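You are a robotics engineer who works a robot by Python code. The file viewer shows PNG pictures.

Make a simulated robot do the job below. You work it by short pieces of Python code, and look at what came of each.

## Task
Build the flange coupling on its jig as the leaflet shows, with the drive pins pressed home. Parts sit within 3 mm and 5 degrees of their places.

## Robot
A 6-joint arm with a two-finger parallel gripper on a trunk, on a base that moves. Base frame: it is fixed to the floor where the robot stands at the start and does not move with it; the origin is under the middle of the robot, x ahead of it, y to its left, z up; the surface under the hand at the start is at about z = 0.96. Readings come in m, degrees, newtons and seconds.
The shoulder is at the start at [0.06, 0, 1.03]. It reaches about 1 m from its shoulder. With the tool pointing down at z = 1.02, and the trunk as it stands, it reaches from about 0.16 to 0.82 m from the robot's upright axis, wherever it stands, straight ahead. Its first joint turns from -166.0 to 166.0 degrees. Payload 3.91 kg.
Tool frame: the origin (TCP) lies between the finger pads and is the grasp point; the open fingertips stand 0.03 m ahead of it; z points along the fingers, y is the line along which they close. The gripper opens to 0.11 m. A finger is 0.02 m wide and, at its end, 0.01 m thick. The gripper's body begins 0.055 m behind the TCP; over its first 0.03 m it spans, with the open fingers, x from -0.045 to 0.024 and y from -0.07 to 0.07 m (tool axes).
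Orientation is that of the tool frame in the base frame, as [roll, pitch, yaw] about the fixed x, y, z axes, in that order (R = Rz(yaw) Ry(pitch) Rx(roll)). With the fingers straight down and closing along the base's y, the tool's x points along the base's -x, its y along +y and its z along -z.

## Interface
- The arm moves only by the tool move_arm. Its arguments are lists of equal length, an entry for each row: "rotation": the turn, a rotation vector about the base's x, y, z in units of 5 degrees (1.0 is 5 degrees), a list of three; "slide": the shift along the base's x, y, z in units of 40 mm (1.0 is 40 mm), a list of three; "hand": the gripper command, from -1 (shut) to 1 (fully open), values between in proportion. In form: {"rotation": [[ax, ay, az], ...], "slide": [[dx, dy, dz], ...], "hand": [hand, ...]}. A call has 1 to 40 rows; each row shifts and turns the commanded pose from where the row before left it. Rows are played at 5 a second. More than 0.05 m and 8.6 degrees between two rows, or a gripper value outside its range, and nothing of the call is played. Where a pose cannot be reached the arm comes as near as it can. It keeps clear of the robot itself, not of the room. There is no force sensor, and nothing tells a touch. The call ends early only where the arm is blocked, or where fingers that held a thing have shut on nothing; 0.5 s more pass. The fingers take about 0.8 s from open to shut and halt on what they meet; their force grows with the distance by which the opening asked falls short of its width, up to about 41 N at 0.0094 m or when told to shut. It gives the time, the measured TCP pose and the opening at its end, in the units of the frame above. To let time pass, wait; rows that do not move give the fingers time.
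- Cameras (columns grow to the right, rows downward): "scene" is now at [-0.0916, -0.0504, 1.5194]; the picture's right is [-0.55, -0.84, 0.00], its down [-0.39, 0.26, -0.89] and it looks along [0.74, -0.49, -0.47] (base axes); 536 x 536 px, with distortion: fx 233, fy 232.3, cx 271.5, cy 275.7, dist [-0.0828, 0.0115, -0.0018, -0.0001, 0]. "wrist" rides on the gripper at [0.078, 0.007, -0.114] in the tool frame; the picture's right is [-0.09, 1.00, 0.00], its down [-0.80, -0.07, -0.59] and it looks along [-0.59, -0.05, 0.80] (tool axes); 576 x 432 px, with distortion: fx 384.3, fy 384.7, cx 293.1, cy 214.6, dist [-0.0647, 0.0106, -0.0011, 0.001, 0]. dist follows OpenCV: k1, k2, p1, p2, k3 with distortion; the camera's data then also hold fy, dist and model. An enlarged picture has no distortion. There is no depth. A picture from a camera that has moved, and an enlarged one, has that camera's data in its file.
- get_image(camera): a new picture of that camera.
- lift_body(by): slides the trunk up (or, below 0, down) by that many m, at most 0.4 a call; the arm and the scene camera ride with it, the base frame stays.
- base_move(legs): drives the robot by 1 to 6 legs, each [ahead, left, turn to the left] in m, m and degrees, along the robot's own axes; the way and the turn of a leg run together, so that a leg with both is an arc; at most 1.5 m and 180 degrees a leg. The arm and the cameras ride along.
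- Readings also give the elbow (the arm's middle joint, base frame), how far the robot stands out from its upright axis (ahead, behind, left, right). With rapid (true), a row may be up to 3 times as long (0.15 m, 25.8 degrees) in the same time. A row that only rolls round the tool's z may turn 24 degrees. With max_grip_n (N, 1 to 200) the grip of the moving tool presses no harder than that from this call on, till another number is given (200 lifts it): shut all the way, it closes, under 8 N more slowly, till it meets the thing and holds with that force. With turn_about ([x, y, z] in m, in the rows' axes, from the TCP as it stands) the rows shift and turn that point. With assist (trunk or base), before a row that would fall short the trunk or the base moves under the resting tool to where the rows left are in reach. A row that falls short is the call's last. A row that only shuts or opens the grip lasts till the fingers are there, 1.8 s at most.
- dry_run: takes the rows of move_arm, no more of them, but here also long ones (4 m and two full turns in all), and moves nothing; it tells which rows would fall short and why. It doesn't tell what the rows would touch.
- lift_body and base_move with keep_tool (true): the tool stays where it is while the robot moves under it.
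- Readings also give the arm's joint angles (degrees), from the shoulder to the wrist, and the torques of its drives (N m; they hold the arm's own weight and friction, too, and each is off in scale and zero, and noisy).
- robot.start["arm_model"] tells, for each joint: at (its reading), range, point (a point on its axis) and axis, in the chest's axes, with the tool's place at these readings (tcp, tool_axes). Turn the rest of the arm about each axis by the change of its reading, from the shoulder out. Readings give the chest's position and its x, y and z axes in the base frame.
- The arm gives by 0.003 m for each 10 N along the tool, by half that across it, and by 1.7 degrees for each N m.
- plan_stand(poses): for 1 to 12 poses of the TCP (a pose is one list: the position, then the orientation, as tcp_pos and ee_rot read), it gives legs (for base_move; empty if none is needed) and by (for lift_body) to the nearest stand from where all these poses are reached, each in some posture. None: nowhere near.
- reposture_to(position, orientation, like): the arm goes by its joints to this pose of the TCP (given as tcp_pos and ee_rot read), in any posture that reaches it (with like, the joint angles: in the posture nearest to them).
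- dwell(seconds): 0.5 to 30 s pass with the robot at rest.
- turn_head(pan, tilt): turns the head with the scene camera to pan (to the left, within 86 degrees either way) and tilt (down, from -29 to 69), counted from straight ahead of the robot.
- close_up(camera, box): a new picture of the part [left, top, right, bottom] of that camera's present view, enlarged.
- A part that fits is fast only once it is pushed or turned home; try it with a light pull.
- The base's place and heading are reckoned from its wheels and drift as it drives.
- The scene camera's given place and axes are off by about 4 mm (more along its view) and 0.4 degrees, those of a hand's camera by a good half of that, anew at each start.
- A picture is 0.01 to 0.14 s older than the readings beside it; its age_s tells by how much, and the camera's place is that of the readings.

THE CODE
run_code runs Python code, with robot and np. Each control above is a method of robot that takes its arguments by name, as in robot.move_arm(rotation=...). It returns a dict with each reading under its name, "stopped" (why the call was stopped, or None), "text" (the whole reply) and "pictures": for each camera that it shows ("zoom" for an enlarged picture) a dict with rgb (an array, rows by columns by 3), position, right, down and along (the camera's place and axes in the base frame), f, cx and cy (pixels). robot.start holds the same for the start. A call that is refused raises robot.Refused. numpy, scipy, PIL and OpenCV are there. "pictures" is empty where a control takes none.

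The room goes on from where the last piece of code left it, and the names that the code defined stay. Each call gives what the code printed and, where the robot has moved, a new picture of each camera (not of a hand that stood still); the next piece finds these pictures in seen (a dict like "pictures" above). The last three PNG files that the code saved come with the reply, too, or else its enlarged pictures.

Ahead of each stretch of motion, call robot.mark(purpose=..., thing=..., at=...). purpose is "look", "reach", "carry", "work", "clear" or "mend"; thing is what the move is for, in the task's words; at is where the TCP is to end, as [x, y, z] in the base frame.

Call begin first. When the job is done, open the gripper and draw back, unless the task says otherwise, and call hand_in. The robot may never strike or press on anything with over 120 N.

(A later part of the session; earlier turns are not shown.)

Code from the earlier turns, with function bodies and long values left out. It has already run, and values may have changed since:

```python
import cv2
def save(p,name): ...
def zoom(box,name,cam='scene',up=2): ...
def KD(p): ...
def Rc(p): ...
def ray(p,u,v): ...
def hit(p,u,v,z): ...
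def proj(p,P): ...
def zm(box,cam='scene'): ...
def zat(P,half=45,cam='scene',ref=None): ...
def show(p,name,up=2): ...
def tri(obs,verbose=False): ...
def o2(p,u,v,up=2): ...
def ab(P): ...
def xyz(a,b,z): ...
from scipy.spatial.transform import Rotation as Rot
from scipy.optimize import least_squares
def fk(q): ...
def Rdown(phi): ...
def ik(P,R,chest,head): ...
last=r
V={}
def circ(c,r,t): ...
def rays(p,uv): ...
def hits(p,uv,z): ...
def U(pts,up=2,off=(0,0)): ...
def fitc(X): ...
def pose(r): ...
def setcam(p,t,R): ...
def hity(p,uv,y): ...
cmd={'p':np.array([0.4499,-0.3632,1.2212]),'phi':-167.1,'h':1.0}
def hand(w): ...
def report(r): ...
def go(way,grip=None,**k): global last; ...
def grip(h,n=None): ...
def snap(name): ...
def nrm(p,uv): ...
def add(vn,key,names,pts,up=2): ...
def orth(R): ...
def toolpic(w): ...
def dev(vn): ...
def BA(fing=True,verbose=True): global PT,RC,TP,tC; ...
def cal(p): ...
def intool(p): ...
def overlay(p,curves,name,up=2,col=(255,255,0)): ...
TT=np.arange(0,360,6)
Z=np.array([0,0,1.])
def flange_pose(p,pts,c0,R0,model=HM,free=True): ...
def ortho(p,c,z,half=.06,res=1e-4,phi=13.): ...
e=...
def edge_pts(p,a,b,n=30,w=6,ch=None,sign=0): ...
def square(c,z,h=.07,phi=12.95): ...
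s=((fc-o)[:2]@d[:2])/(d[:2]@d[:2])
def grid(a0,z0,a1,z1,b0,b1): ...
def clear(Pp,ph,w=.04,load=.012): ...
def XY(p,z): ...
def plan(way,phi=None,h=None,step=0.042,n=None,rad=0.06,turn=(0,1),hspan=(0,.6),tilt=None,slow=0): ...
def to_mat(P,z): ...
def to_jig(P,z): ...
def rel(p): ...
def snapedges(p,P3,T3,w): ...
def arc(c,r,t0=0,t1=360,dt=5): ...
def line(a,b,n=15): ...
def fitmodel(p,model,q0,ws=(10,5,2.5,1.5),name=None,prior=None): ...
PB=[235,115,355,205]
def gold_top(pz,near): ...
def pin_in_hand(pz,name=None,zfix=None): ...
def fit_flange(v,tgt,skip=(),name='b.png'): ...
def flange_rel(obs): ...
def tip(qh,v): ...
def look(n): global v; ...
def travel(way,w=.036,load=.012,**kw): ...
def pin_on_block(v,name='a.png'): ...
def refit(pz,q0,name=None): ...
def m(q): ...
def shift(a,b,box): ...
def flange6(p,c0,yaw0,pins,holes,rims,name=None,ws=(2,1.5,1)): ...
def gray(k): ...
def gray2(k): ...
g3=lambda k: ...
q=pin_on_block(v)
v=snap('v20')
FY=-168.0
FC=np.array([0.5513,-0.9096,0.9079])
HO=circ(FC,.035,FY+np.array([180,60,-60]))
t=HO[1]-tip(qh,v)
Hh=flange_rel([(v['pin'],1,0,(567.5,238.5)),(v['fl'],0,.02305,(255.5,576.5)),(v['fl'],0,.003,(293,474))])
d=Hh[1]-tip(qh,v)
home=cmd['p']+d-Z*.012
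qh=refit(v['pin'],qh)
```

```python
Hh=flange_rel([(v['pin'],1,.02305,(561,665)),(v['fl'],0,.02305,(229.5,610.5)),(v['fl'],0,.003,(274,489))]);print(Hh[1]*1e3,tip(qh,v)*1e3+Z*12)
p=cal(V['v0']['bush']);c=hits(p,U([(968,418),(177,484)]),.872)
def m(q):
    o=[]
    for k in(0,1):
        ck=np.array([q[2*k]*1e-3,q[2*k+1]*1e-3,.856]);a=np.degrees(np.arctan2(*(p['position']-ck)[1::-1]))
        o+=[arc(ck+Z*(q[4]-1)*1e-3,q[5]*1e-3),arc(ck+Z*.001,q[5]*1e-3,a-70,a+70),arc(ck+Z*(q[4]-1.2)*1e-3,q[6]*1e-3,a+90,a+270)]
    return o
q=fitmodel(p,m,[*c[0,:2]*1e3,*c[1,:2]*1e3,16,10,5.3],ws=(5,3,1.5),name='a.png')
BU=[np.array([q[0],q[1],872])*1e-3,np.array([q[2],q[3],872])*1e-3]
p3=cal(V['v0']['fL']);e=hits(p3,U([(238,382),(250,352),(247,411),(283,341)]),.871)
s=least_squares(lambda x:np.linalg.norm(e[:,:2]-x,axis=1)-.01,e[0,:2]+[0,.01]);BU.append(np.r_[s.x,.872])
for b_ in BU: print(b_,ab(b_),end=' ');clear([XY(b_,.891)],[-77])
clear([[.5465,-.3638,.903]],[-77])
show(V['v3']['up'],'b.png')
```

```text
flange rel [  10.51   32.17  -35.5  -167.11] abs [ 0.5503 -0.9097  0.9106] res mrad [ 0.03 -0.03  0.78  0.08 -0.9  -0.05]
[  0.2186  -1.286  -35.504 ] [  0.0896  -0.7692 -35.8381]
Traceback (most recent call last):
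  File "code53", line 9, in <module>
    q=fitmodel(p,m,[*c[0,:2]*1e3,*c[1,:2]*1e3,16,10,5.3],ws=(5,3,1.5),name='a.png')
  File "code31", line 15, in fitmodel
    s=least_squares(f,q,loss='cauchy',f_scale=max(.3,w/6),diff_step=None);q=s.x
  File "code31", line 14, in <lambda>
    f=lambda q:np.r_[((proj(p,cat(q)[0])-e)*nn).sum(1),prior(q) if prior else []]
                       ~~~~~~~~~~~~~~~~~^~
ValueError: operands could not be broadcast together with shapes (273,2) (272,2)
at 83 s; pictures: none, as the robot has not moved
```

```python
def arc(c,r,t0=0,t1=360,dt=5):
    t=t0+dt*np.arange(int(round((t1-t0)/dt+1e-3)));return circ(c,r,t),circ([0,0,0],1,t+90)
q=fitmodel(p,m,[*c[0,:2]*1e3,*c[1,:2]*1e3,16,10,5.3],ws=(5,3,1.5),name='a.png')
BU=[np.array([q[0],q[1],872])*1e-3,np.array([q[2],q[3],872])*1e-3]
p3=cal(V['v0']['fL']);e=hits(p3,U([(238,382),(250,352),(247,411),(283,341)]),.871)
s=least_squares(lambda x:np.linalg.norm(e[:,:2]-x,axis=1)-.01,e[0,:2]+[0,.01]);BU.append(np.r_[s.x,.872])
for b_ in BU: print(b_,ab(b_),end=' ');clear([XY(b_,.891)],[-77])
clear([[.5465,-.3638,.903]],[-77])
show(V['v3']['up'],'b.png')
```

```text
fit [ 573.82 -477.03  595.46 -571.01   15.7    10.07    5.32] med res px 0.09
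[ 0.5738 -0.477   0.872 ] [0.2882 0.2944 0.872 ] rows 0 hand gap 0.033 at 0 forearm axis gap 0.067 at 0
[ 0.5955 -0.571   0.872 ] [0.2885 0.3908 0.872 ] rows 0 hand gap 0.033 at 0 forearm axis gap 0.071 at 0
[ 0.6818 -0.5638  0.872 ] [0.3743 0.4029 0.872 ] rows 0 hand gap 0.0 at 0 forearm axis gap 0.098 at 0
rows 0 hand gap 0.038 at 0 forearm axis gap 0.063 at 0
at 83 s; pictures: a.png, b.png
```

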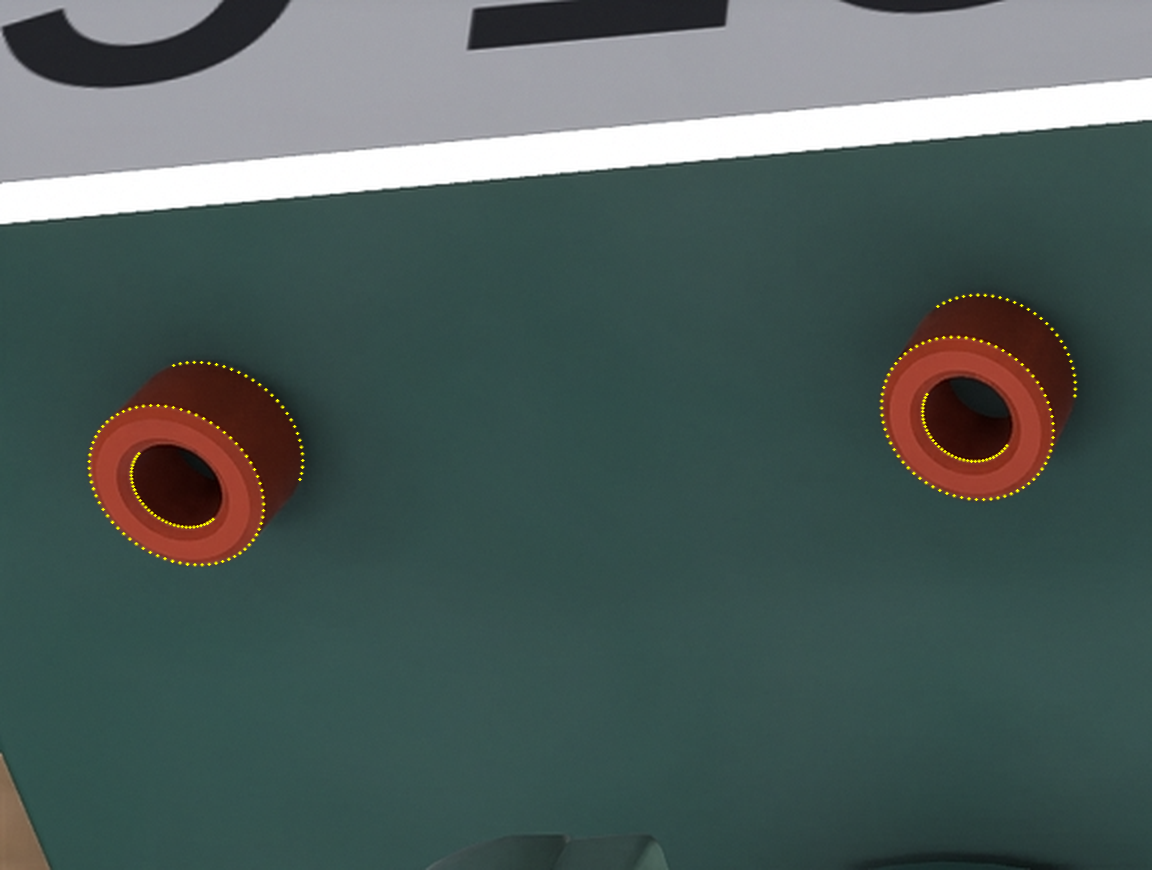

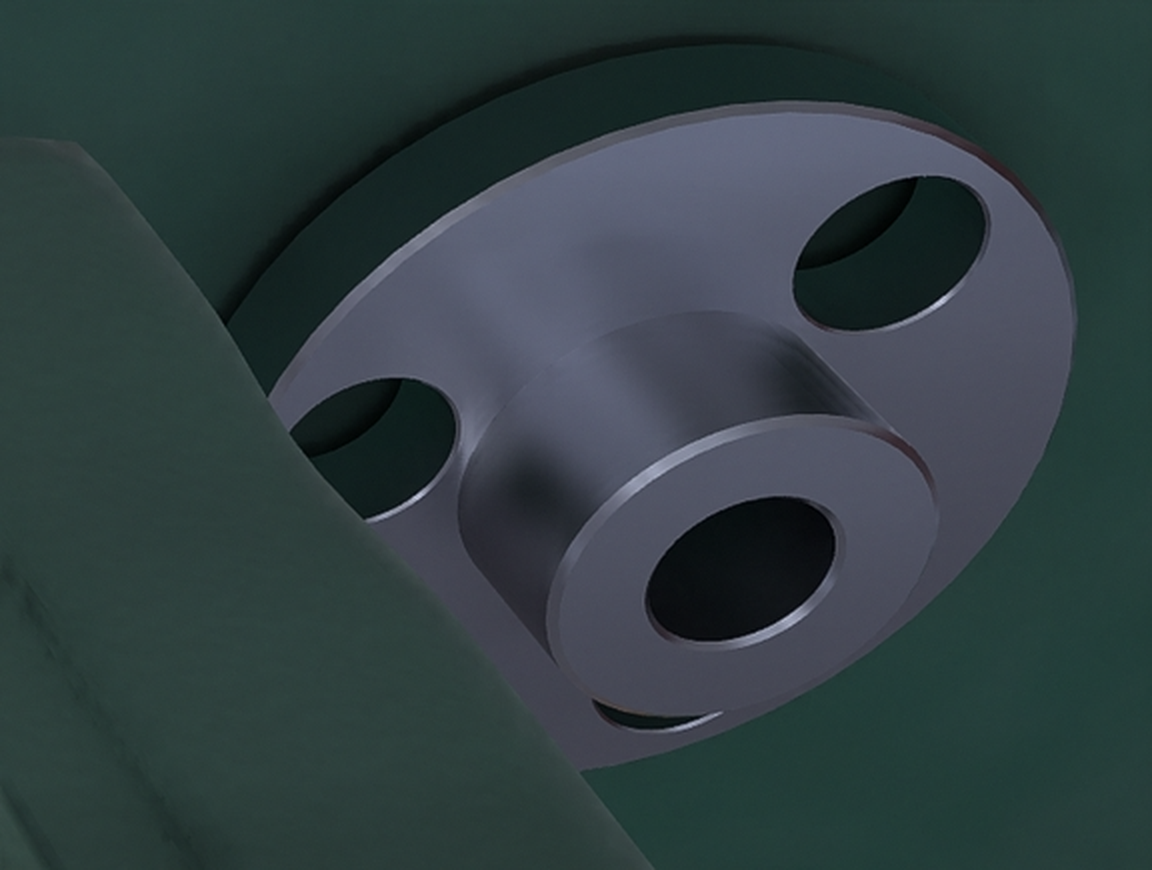

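```python
def red_c(p):
    im=p['rgb'].astype(float);mk=((im[...,0]>1.7*im[...,1])&(im[...,0]>.72*np.percentile(im[...,0][im[...,0]>1.7*im[...,1]],90))).astype('u1')
    n,lab,st,ce=cv2.connectedComponentsWithStats(cv2.morphologyEx(mk,cv2.MORPH_CLOSE,np.ones((5,5),'u1')));k=1+st[1:,4].argmax();return st[k,:2]+(st[k,2:4]-1)/2
def bush_on_mat(v,z0,name='a.png'):
    v['bu']=zat([0,0,z0-.005],60,'wrist',rel(v['w']));p=rel(v['bu']);c=hits(p,[red_c(p)],z0)[0]*1e3;a=v['cmd']['phi']
    return fitmodel(p,lambda q:[arc(q*1e-3-Z*.0012,.01),arc(q*1e-3-Z*.0148,.01,a-70,a+70),arc(q*1e-3-Z*.0013,.0053,a+90,a+270)],c,ws=(6,3,1.5),name=name)
robot.mark(purpose='clear',thing='drive pin',at=XY(home,1.0).tolist())
grip(hand(.028))
robot.mark(purpose='reach',thing='bush',at=XY(BU[0],.8905).tolist())
travel(to_mat(BU[0],.925),slow=.02,h=hand(.038),hspan=(.1,.3),w=.038)
v=snap('v25');dev('v25');q=bush_on_mat(v,-.053);print(cmd['p']+q*1e-3)
v['sj']=zm([234,230,323,319]);show(v['sj']['rgb'][170:386,150:366],'c.png',5)
```

```text
t 84.6 tcp [0.5404, -0.9425, 0.9465] d mm [ 0.6 -0.7  0.4] [180.0, 0.1, -77.1] w 0.0284 stop None
   q [47.3, 63.9, 0.0, 52.5, 0.0, 63.7, -137.3] tq [-1.08, -32.16, -0.15, -7.86, -0.96, -0.05, 0.04] trunk 0.003
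rows 22 hand gap 0.027 at 18 forearm axis gap 0.086 at 22
t 90.2 tcp [0.5731, -0.476, 0.9264] d mm [-0.7  1.   1.4] [179.8, 0.0, -77.1] w 0.0383 stop None
   q [2.4, 53.7, 0.0, 79.9, 0.0, 46.4, -92.4] tq [-0.26, -27.46, 0.15, -5.85, -0.77, 0.01, -0.08] trunk 0.003
v25 pic-cmd mm [-0.51  1.04  1.58] rot [-0.05  0.22 -0.13]
fit [ -1.86   0.03 -52.2 ] med res px 0.11
[ 0.572  -0.477   0.8728]
at 90 s; pictures: scene, wrist, a.png, c.png
```

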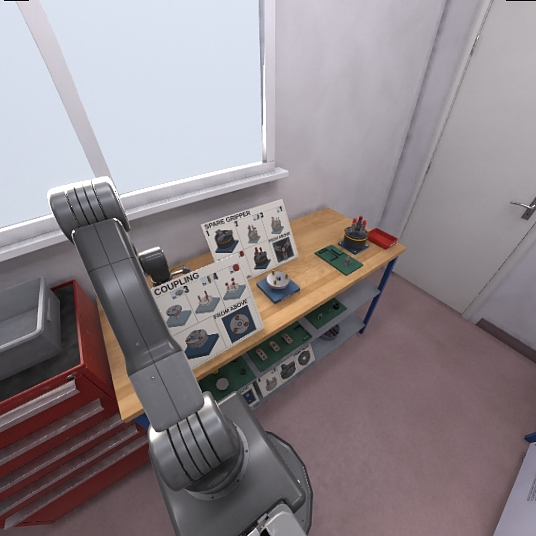

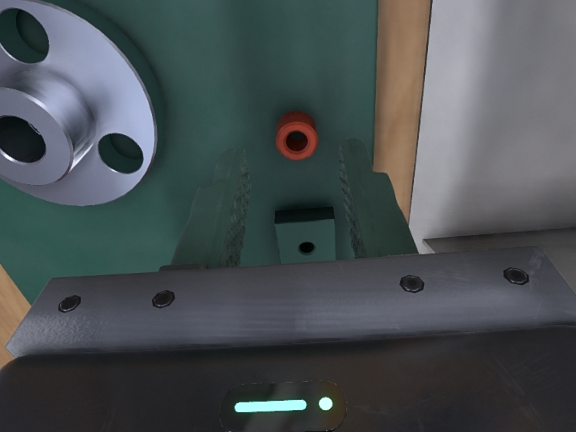

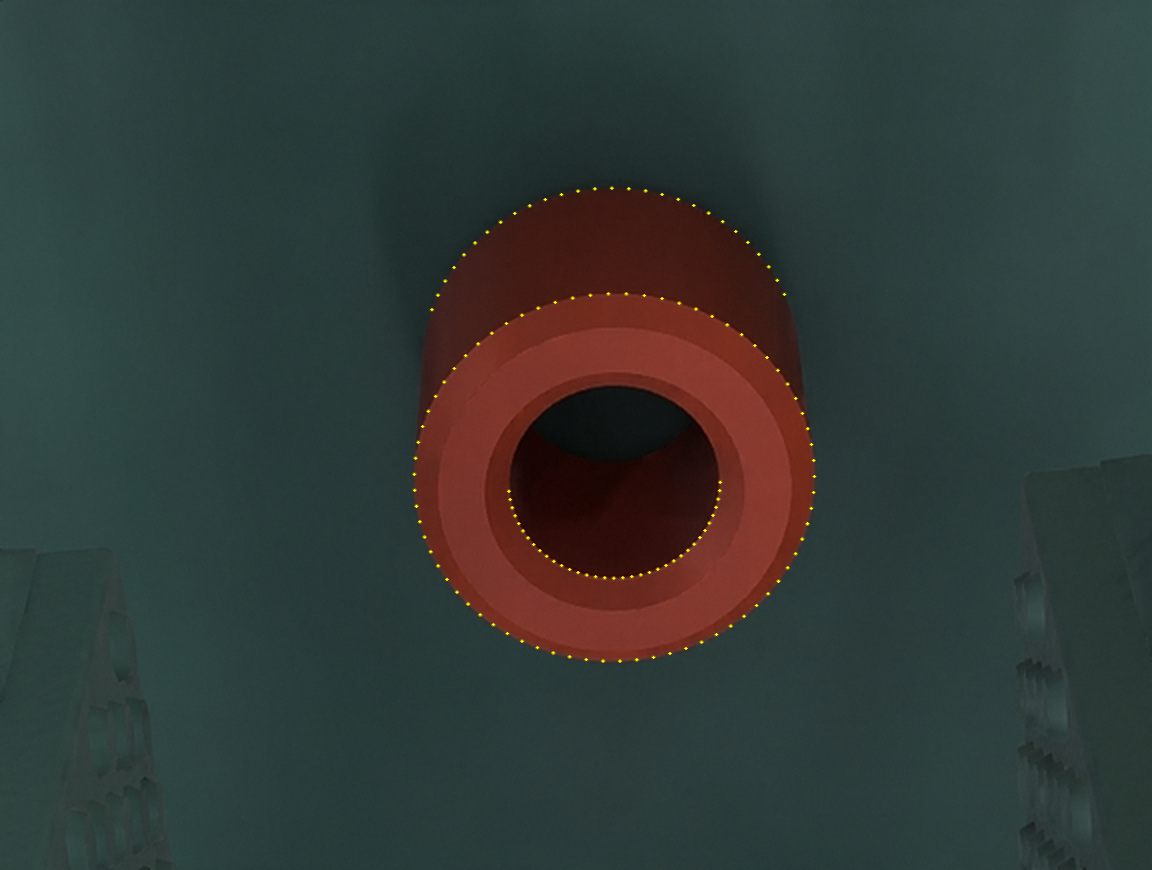

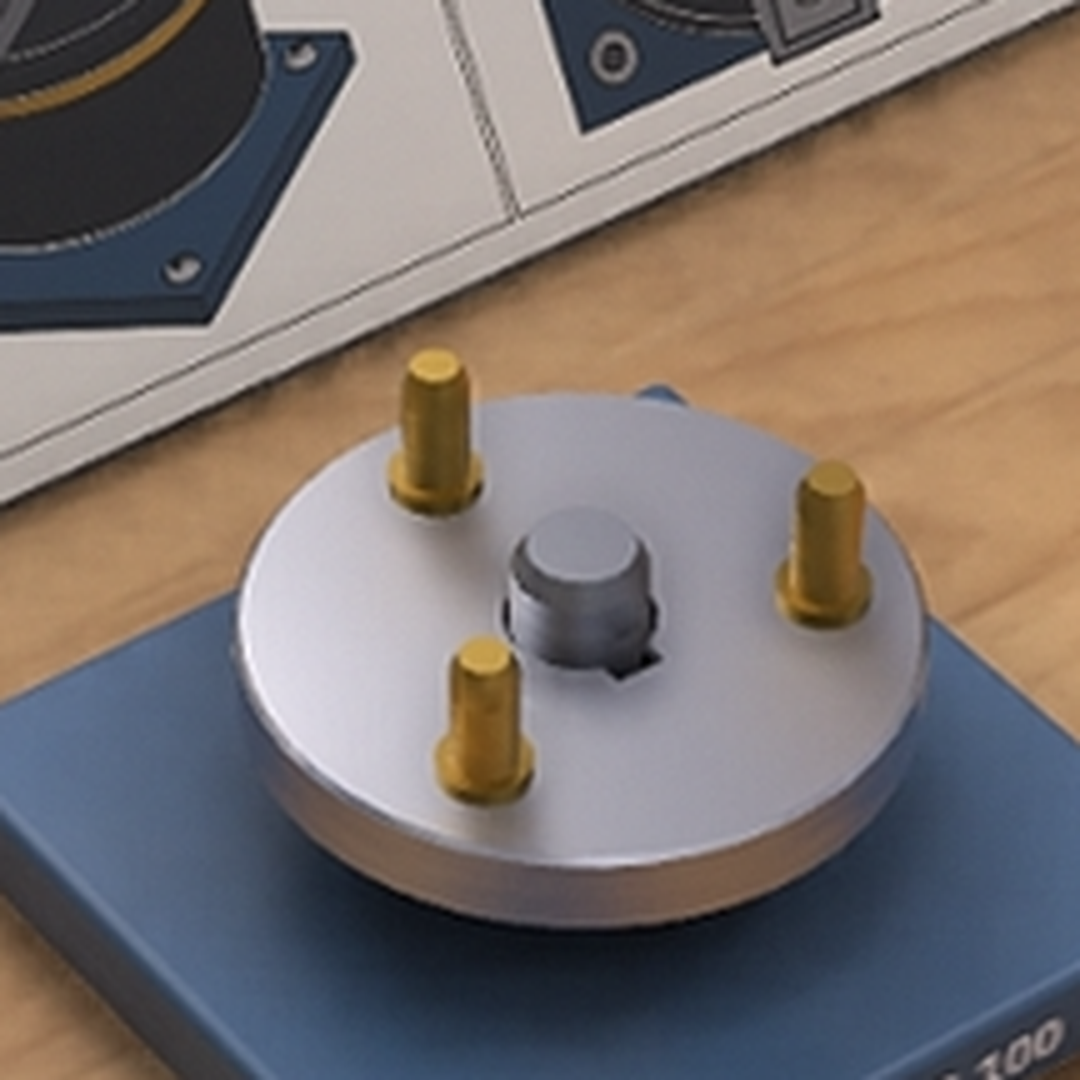

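```python
v['up']=zm([0,0,288,216],'wrist')
def bush_in_hand(pz,q0=None,name=None):
    p=intool(pz)
    if q0 is None: q0=[*hits(p,[red_c(p)],.019)[0]*1e3-Z,0]
    def m(q):
        c=q[:3]*1e-3;R=Rot.from_rotvec([0,q[3],0],degrees=True).as_matrix()
        o=[arc(Z*.0012,.01,-55,56,4),arc(Z*.0012,.01,125,236,4),arc(Z*.0148,.01,-55,56,3),arc(Z*.0013,.0053,90,270)]
        return [(c+a@R.T,b@R.T) for a,b in o]
    return fitmodel(p,m,q0,ws=(7,4,2,1.5),name=name)
def bbot(qb,v): return toolpic(v['w'])[1]@(qb[:3]*1e-3+Rot.from_rotvec([0,qb[3],0],degrees=True).apply(Z*.016))
go([cmd['p']+q*1e-3+[.0003,.0003,.0185]],step=.014);grip(-1,20)
v=snap('v26');dev('v26');v['pin']=zm(PB,'wrist');qb=bush_in_hand(v['pin'],name='a.png')
assert .017<last['grip_width']<.021 and abs(qb[0])<4 and abs(qb[3])<2
FY=-167.2;FC=np.array([0.5508,-0.9094,0.9081]);HO=circ(FC,.035,FY+np.array([180,60,-60]))
t=HO[2]+Z*.023-bbot(qb,v)
robot.mark(purpose='carry',thing='bush',at=(t-Z*.02).tolist())
travel(to_jig(t,t[2]+.012),w=.02,slow=.02)
look('v27');qb=bush_in_hand(v['pin'],qb,'a.png')
```

```text
t 91.3 tcp [0.5711, -0.4769, 0.8905] d mm [-1.2 -0.2 -0.8] [179.7, 0.0, -77.1] w 0.0383 stop None
   q [2.4, 57.3, 0.0, 80.2, 0.0, 42.6, -92.4] tq [-1.28, -26.86, 0.07, -5.22, -0.77, 0.02, 0.08] trunk 0.003
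t 92.7 tcp [0.5712, -0.4774, 0.8907] d mm [-1.1 -0.7 -0.6] [-180.0, 0.1, -77.1] w 0.0189 stop None
   q [2.5, 57.2, 0.0, 80.3, 0.2, 42.3, -92.7] tq [-0.54, -27.91, 0.52, -5.24, -0.62, 0.0, 0.03] trunk 0.003
v26 pic-cmd mm [-1.18  0.72  0.81] rot [ 0.15  0.01 -0.16]
fit [ 2.81  0.13 17.48 -0.24] med res px 0.87
rows 22 hand gap 0.026 at 5 forearm axis gap 0.066 at 0
t 97.8 tcp [0.5257, -0.8816, 0.9774] d mm [-0.8 -0.5  0.8] [-180.0, 0.1, -77.1] w 0.0189 stop None
   q [43.5, 55.9, 0.0, 63.8, 0.2, 60.4, -133.5] tq [-0.21, -28.96, 0.56, -7.78, -0.92, -0.01, -0.05] trunk 0.003
v27 pic-cmd mm [-1.47 -1.86 -0.44] rot [ 0.17  0.09 -0.13]
fit [ 3.1   0.24 16.95  0.2 ] med res px 0.85
at 98 s; pictures: scene, wrist, b.png, c.png, a.png
```

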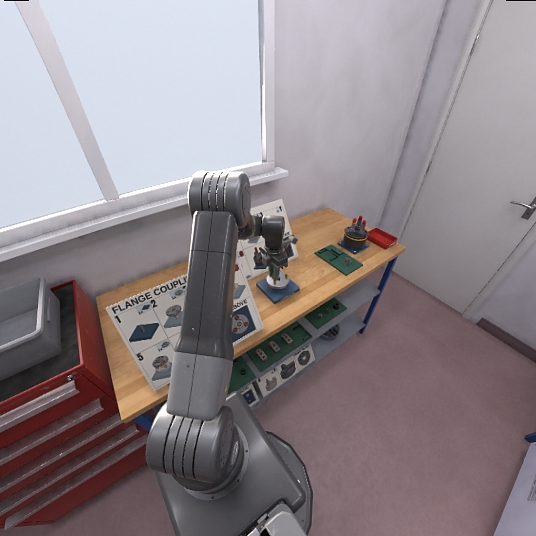

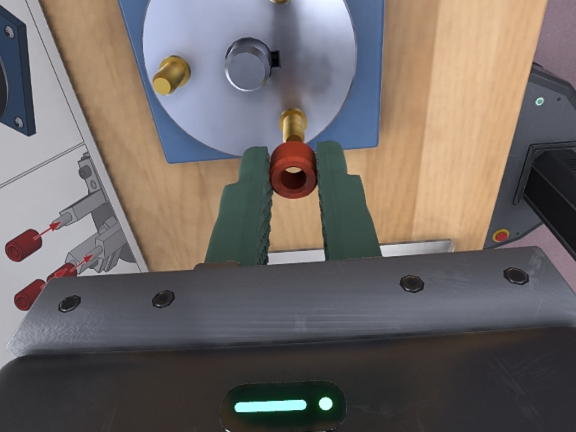

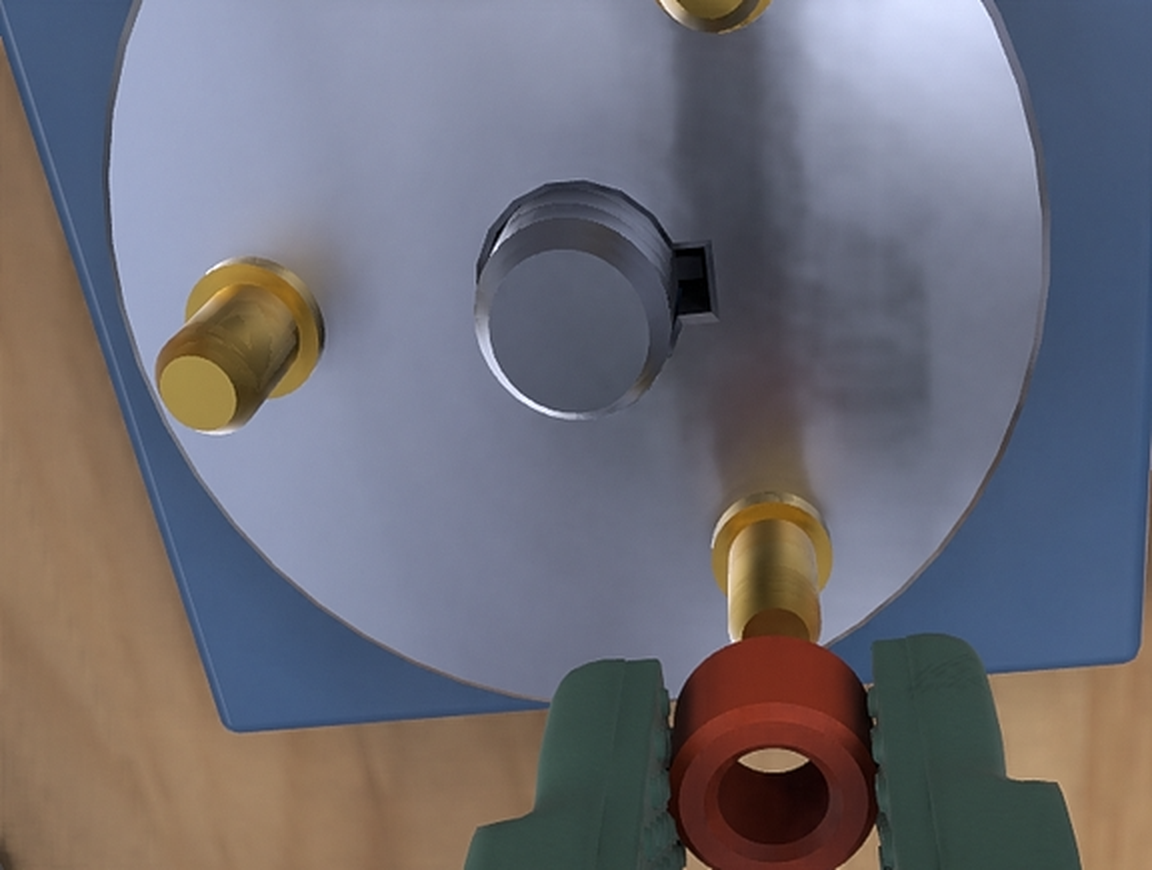

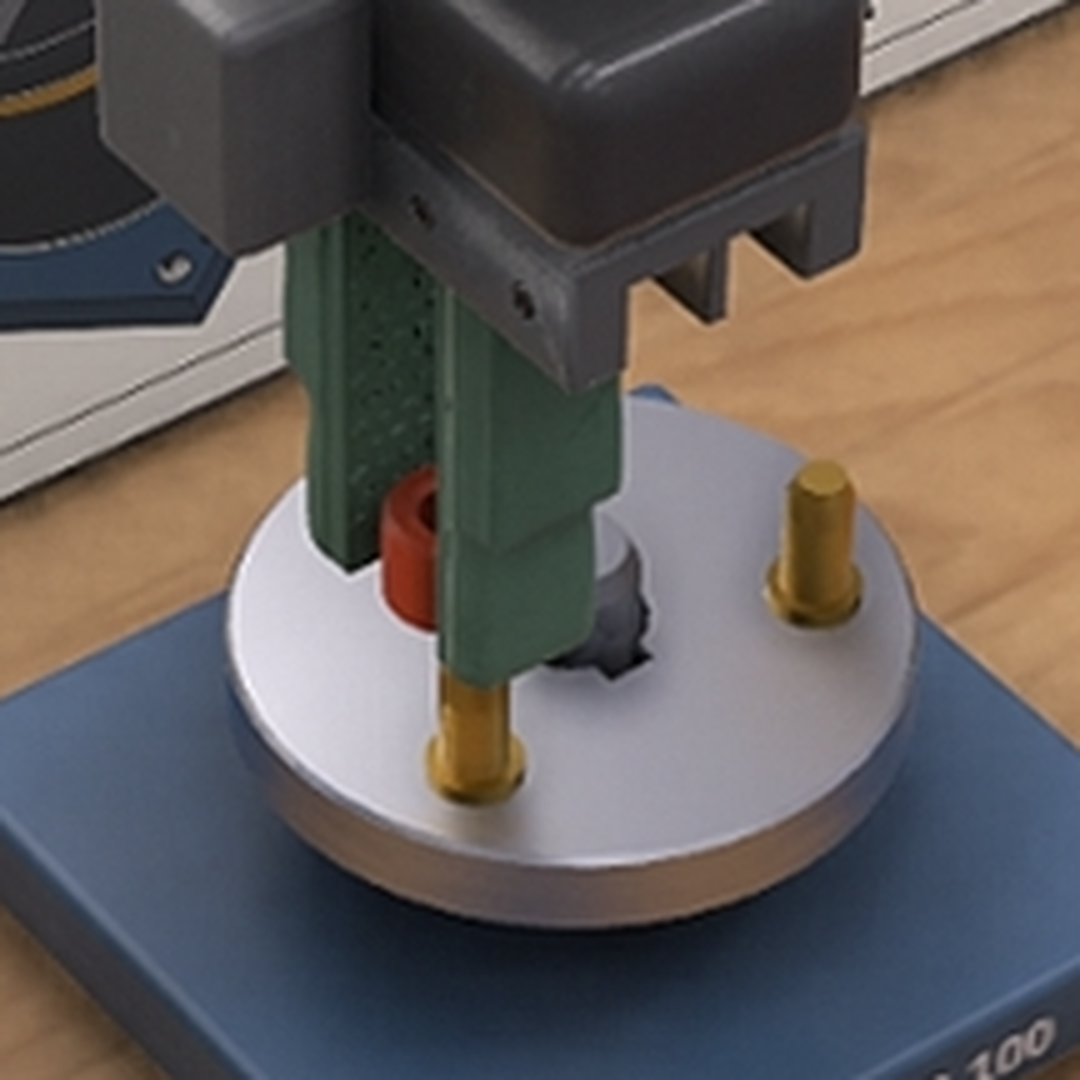

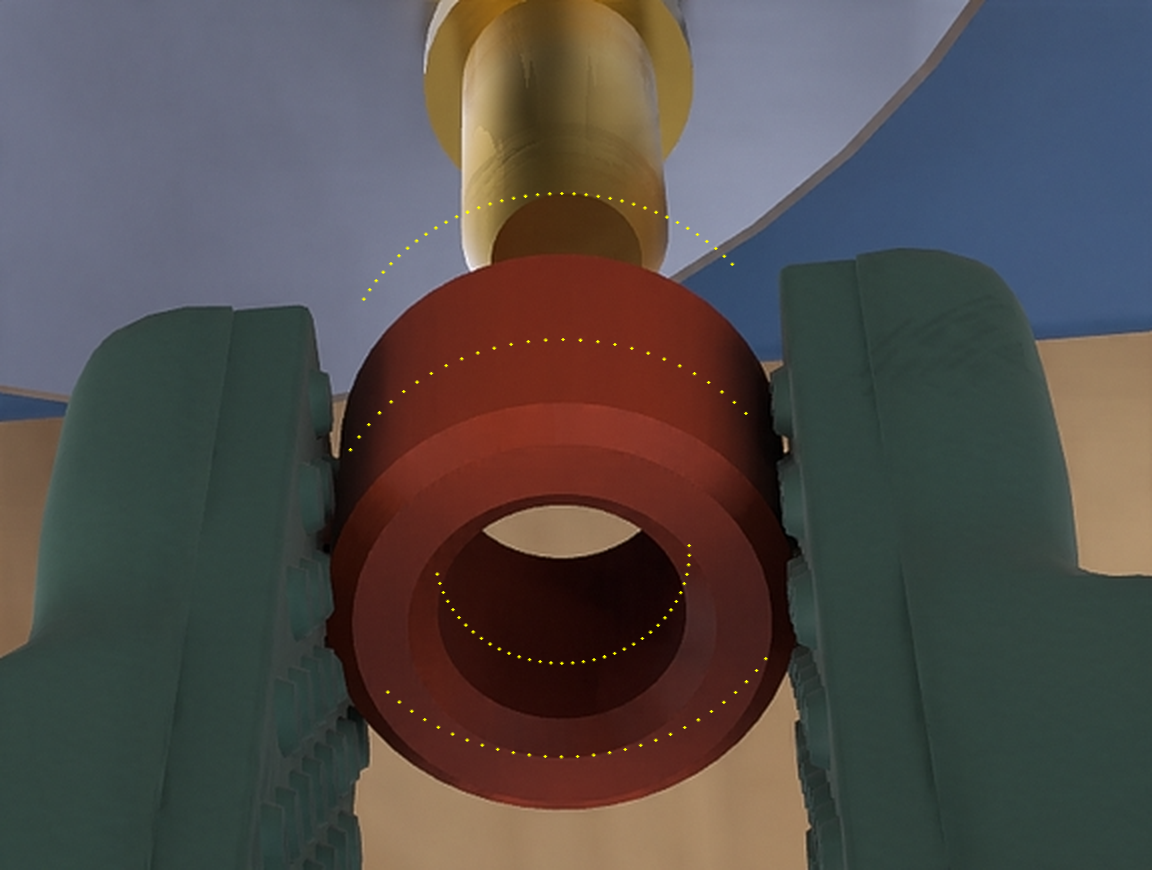

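```python
def bush_init(pz):
    p=intool(pz);im=p['rgb'].astype(float);mk=((im[...,0]>1.75*im[...,1])&(im[...,2]>.45*im[...,1])&(im[...,0]>35)).astype('u1')
    n,lab,st,ce=cv2.connectedComponentsWithStats(cv2.morphologyEx(mk,cv2.MORPH_OPEN,np.ones((3,3),'u1')));k=1+st[1:,4].argmax();mid=st[k,1]+(st[k,3]-1)/2
    def f(x):
        uv=proj(p,np.r_[circ([x[0]*1e-3,0,.0192],.01,TT),circ([x[0]*1e-3,0,.0328],.01,TT)])[:,1];return (uv.max()+uv.min())/2-mid
    return [least_squares(f,[.1]).x[0],0,18,0]
qb=bush_in_hand(v['pin'],bush_init(v['pin']),'a.png')
Hh=flange_rel([(v['pin'],2,.02305,(566,262)),(v['fl'],0,.02305,(198,393)),(v['fl'],0,.003,(253,332)),(v['fl'],2,.003,(772,556))])
d=Hh[2]+Z*.023-bbot(qb,v);print(d*1e3)
overlay(rel(v['fl']),[circ(h+Z*dz,r,TT) for h in Hh for dz,r in[(.02305,.00362),(.003,.007)]]+[circ(Hh.mean(0)-Z*.001,.0499,TT)],'b.png')
```

```text
fit [ 0.06 -0.02 17.38  0.22] med res px 0.1
flange rel [  24.31  -29.43  -67.63 -166.8 ] abs [ 0.5509 -0.9105  0.909 ] res mrad [-0.63 -1.68  0.67  0.21 -1.   -0.31  0.97  1.92]
[  0.3545  -3.8965 -11.2508]
at 98 s; pictures: a.png, b.png
```

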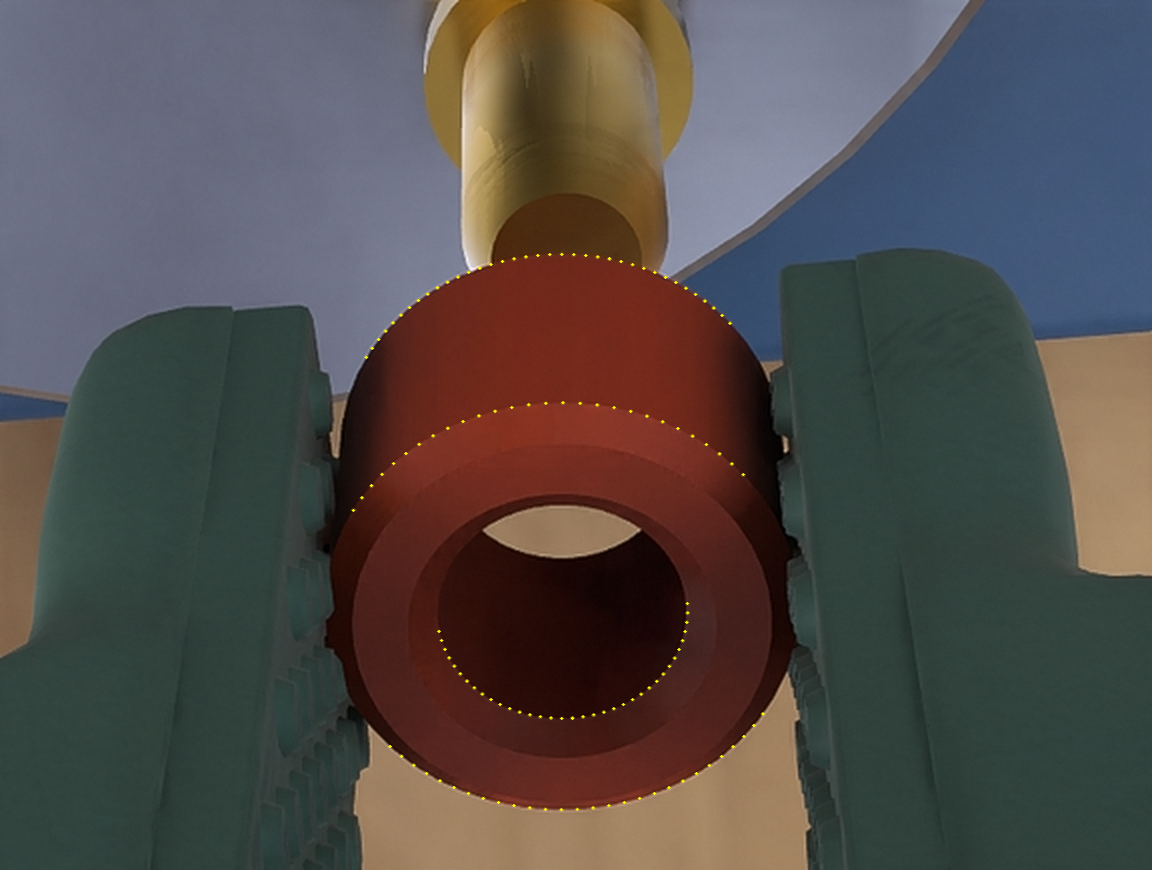

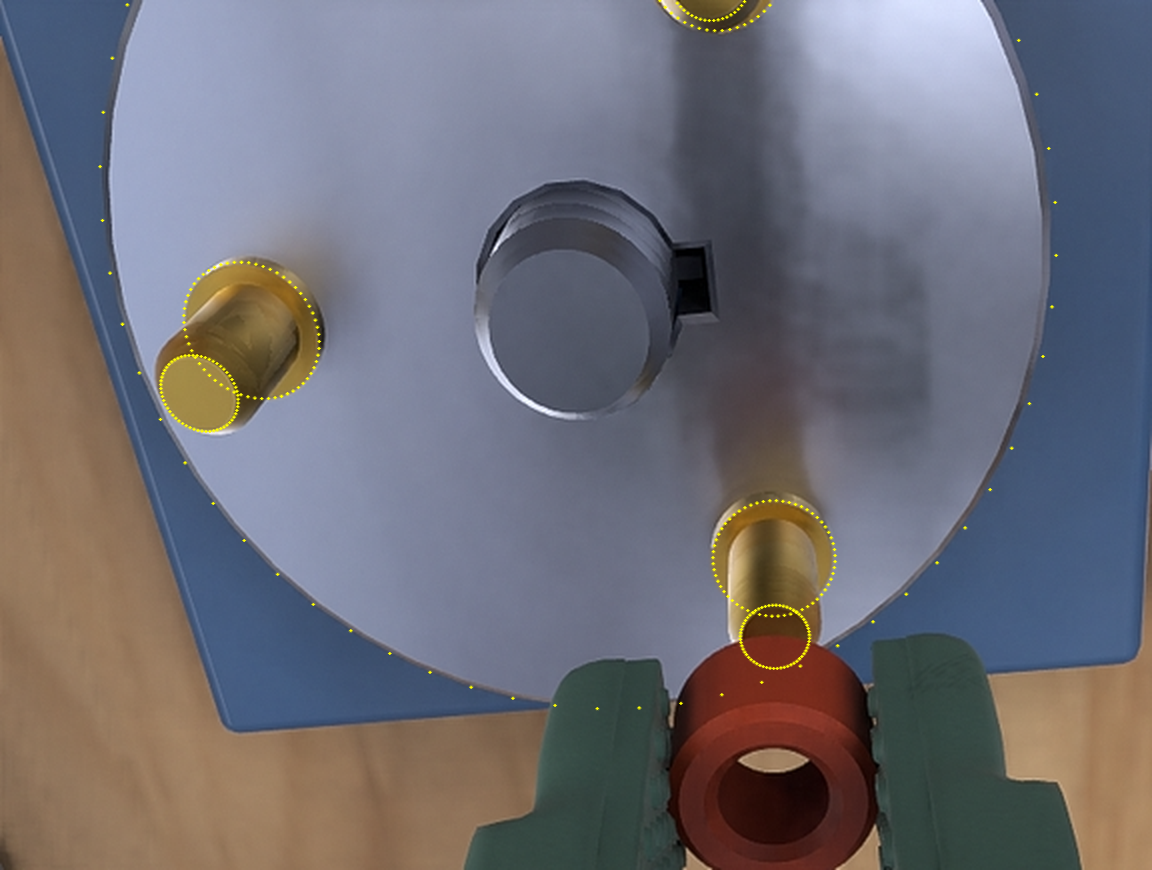

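```python
def rimfit(v,c0,arcs,name='b.png',key='fl'):
    return fitmodel(rel(v[key]),lambda q:[arc(q*1e-3,.0489,a,b,2) for a,b in arcs],np.array(c0)*1e3,ws=(5,3,1.5),name=name)*1e-3
for k,c0,arcs in[('v9',[-.0344,-.0064,-.0542],[(-230,-130),(-30,10)]),('v15',[.0237,-.0244,-.0533],[(-215,-140),(-25,30)])]: rimfit(V[k],c0,arcs)
c=rimfit(v,Hh.mean(0)-Z*.0015,[(-215,-150),(-20,20),(45,100)])
top=hits(rel(v['pin']),U([(566,262)]),c[2]+.02305)[0];base=hits(rel(v['fl']),U([(772,558)]),c[2]+.003)[0]
print(cmd['p']+c,top*1e3,base*1e3,np.linalg.norm((top-c)[:2]),np.linalg.norm((base-c)[:2]));d=top-bbot(qb,v);print(d*1e3)
```

```text
fit [-34.34  -6.33 -53.86] med res px 0.25
fit [ 23.71 -24.42 -53.09] med res px 0.17
fit [ 24.6  -28.83 -69.15] med res px 0.11
[ 0.5511 -0.9099  0.9074] [  0.0846  -2.8814 -46.1022] [  0.456   -3.3826 -66.1522] 0.03569869783505028 0.03507944786511206
[  0.0895  -2.8663 -12.7238]
at 98 s; pictures: b.png
```

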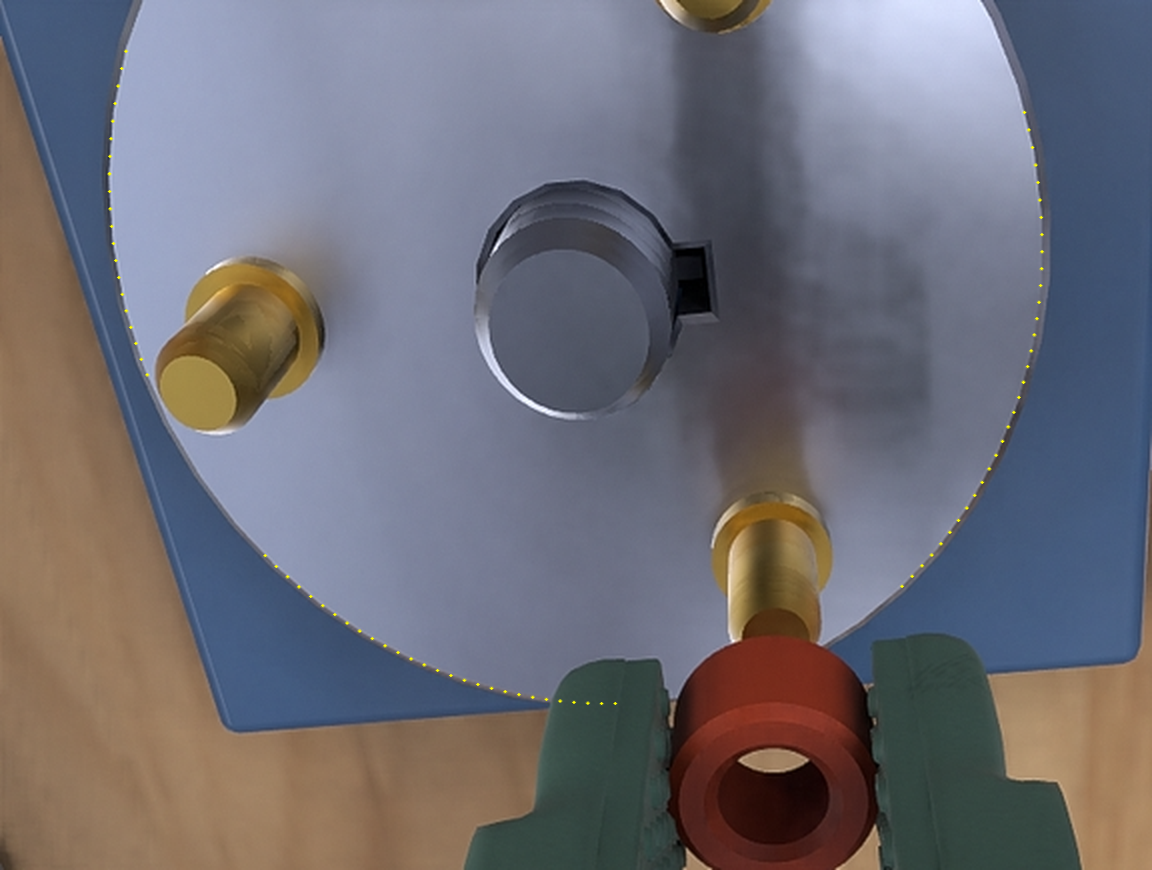

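```python
d=d+[.0002,-.0003,0];seat=cmd['p']+d-Z*.02
go([cmd['p']+d+Z*.005,seat-Z*.002],step=.005,rad=.004)
look('v28');qb=bush_in_hand(v['pin'],qb)
```

```text
t 100.0 tcp [0.527, -0.8852, 0.9439] d mm [ 0.2 -0.9  2. ] [-179.9, 0.1, -77.0] w 0.0189 stop None
   q [43.7, 59.0, 0.0, 63.7, 0.2, 57.3, -133.8] tq [0.11, -26.5, 0.88, -5.56, -0.7, -0.04, 0.01] trunk 0.003
v28 pic-cmd mm [-1.07 -0.59  2.07] rot [ 0.18 -0.04 -0.08]
fit [ 0.07 -0.02 17.36  0.25] med res px 0.1
at 100 s; pictures: scene, wrist, a.png, b.png, c.png
```

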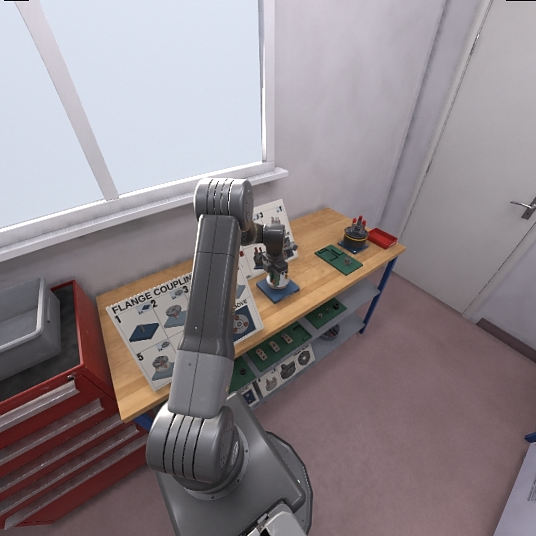

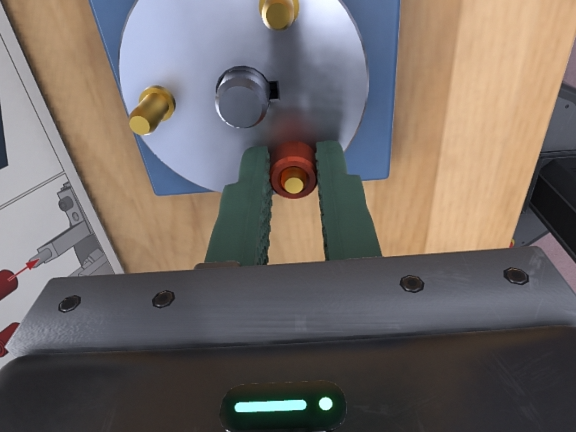

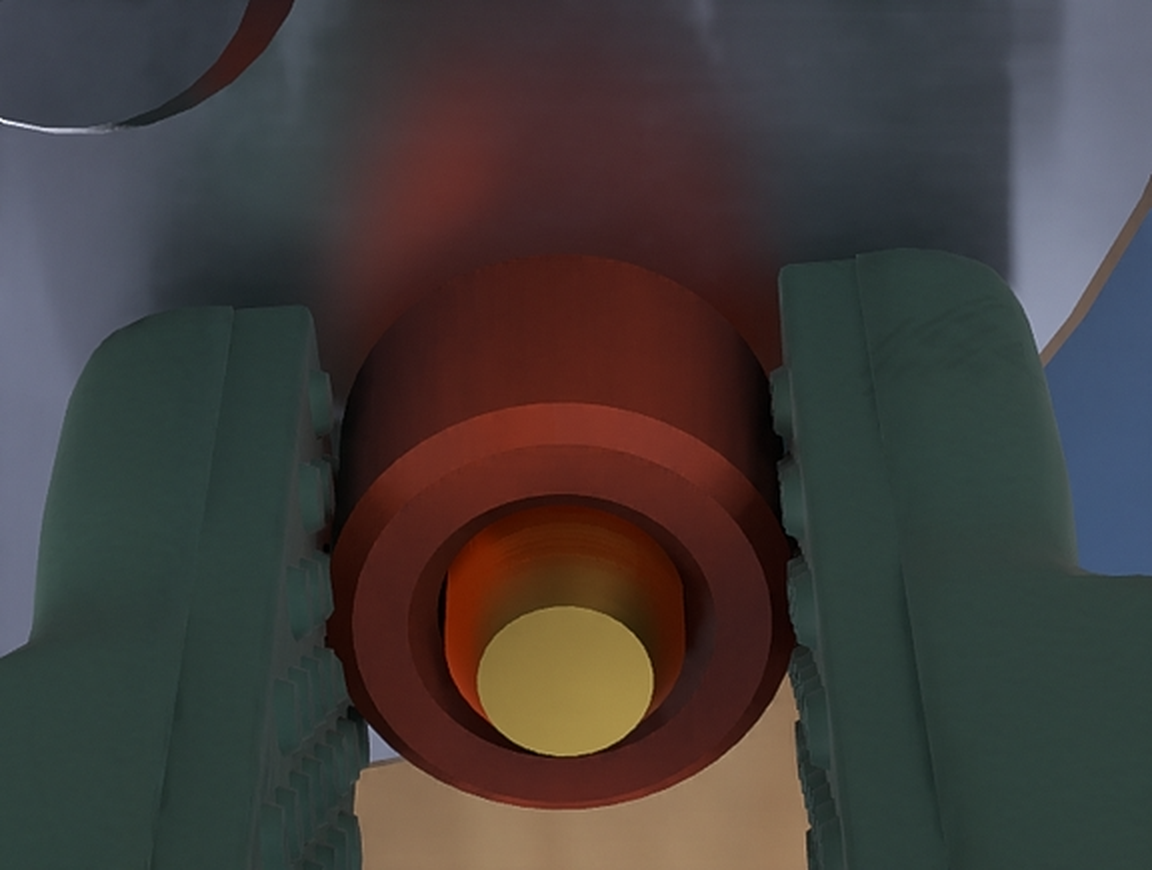

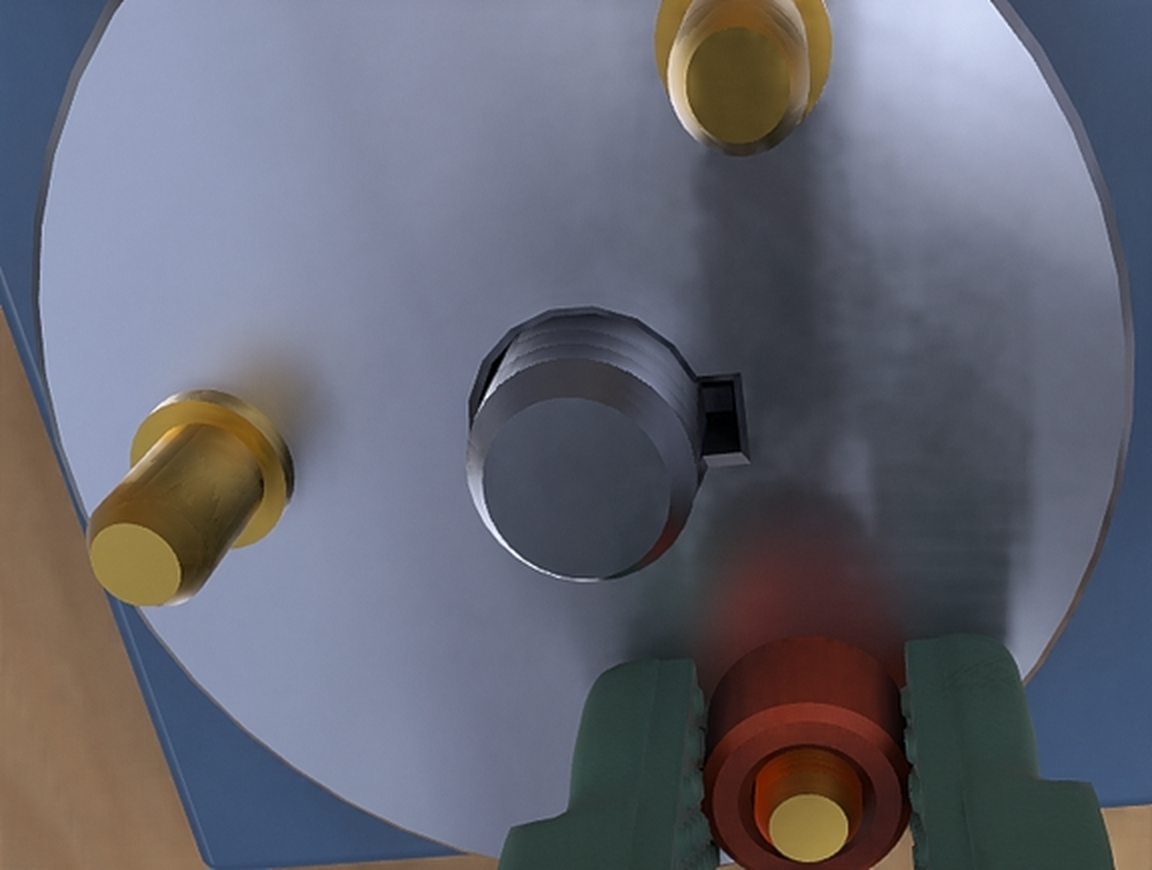

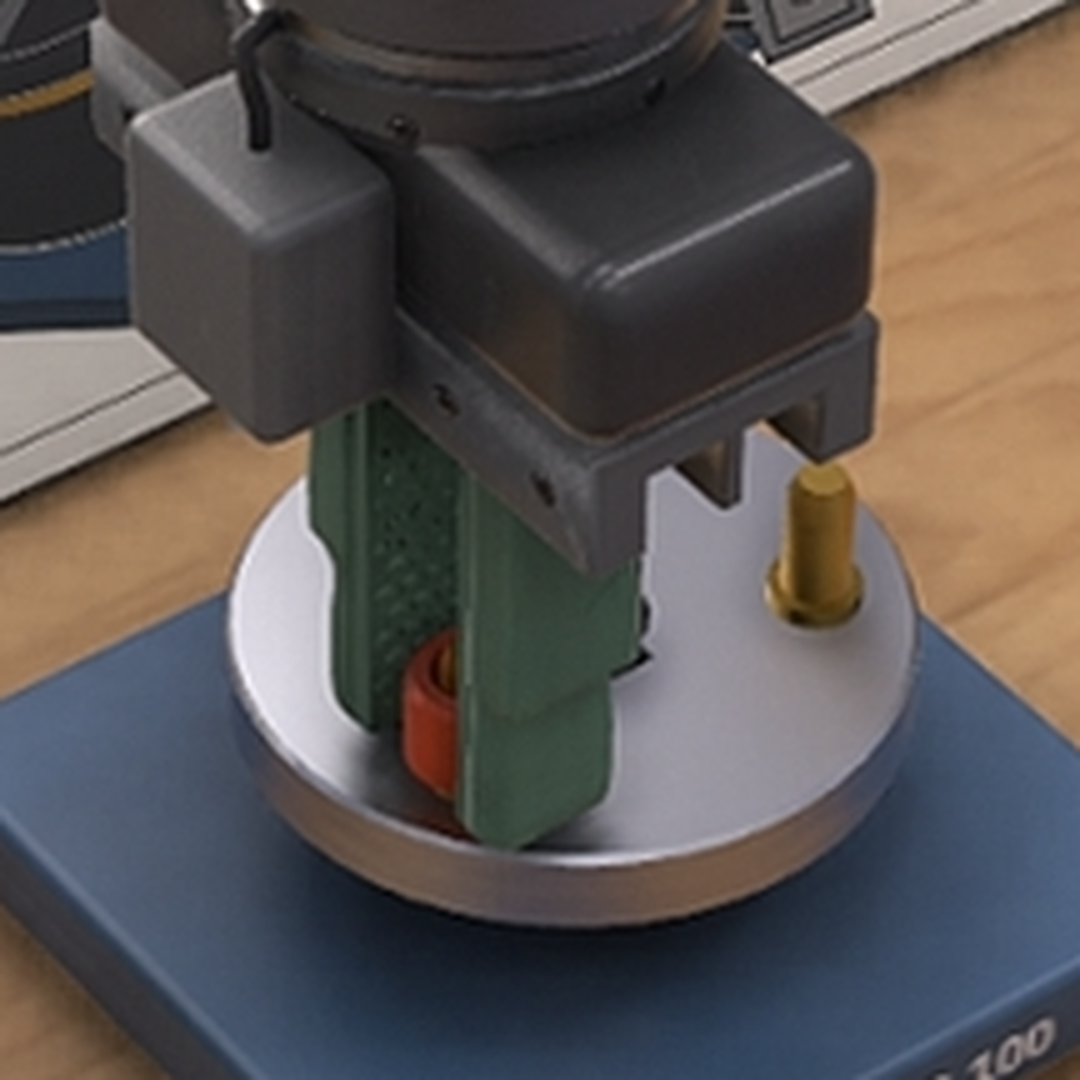

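```python
robot.mark(purpose='clear',thing='bush',at=XY(seat,1.0).tolist())
grip(hand(.034))
def to_mat(P,z):
    a,b,_=ab(P);return [XY(cmd['p'],1.04),xyz(.295,.64,1.12),xyz(max(.305,a-.06),min(b+.15,.49),1.11),XY(P,1.07),XY(P,z)]
B2=BU[1]+[-.0015,.0005,.001]
robot.mark(purpose='reach',thing='bush',at=XY(B2,.891).tolist())
travel(to_mat(B2,.925),slow=.02,h=hand(.038),hspan=(.1,.3),w=.038)
v=snap('v29');dev('v29');q=bush_on_mat(v,-.052);print(cmd['p']+q*1e-3)
v['sj']=zm([234,230,323,319]);show(v['sj']['rgb'][170:386,150:366],'c.png',5)
```

```text
t 101.0 tcp [0.5269, -0.8845, 0.9424] d mm [ 0.1 -0.2  0.5] [-179.9, 0.1, -77.0] w 0.0339 stop None
   q [43.7, 59.1, 0.0, 63.7, 0.2, 57.2, -133.9] tq [-0.61, -30.09, 0.17, -7.67, -0.88, 0.02, 0.09] trunk 0.003
rows 20 hand gap 0.026 at 16 forearm axis gap 0.088 at 0
t 105.5 tcp [0.5934, -0.5712, 0.9258] d mm [-0.6 -0.7  0.8] [-179.9, 0.1, -77.1] w 0.038 stop None
   q [12.4, 55.5, 0.0, 75.8, 0.2, 48.6, -102.5] tq [-1.13, -27.74, -0.25, -7.48, -0.85, 0.06, 0.07] trunk 0.003
v29 pic-cmd mm [-0.81 -0.51  0.67] rot [ 0.13 -0.07 -0.18]
fit [  0.13   0.42 -52.25] med res px 0.08
[ 0.5941 -0.5701  0.8727]
at 106 s; pictures: scene, wrist, a.png, c.png
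```

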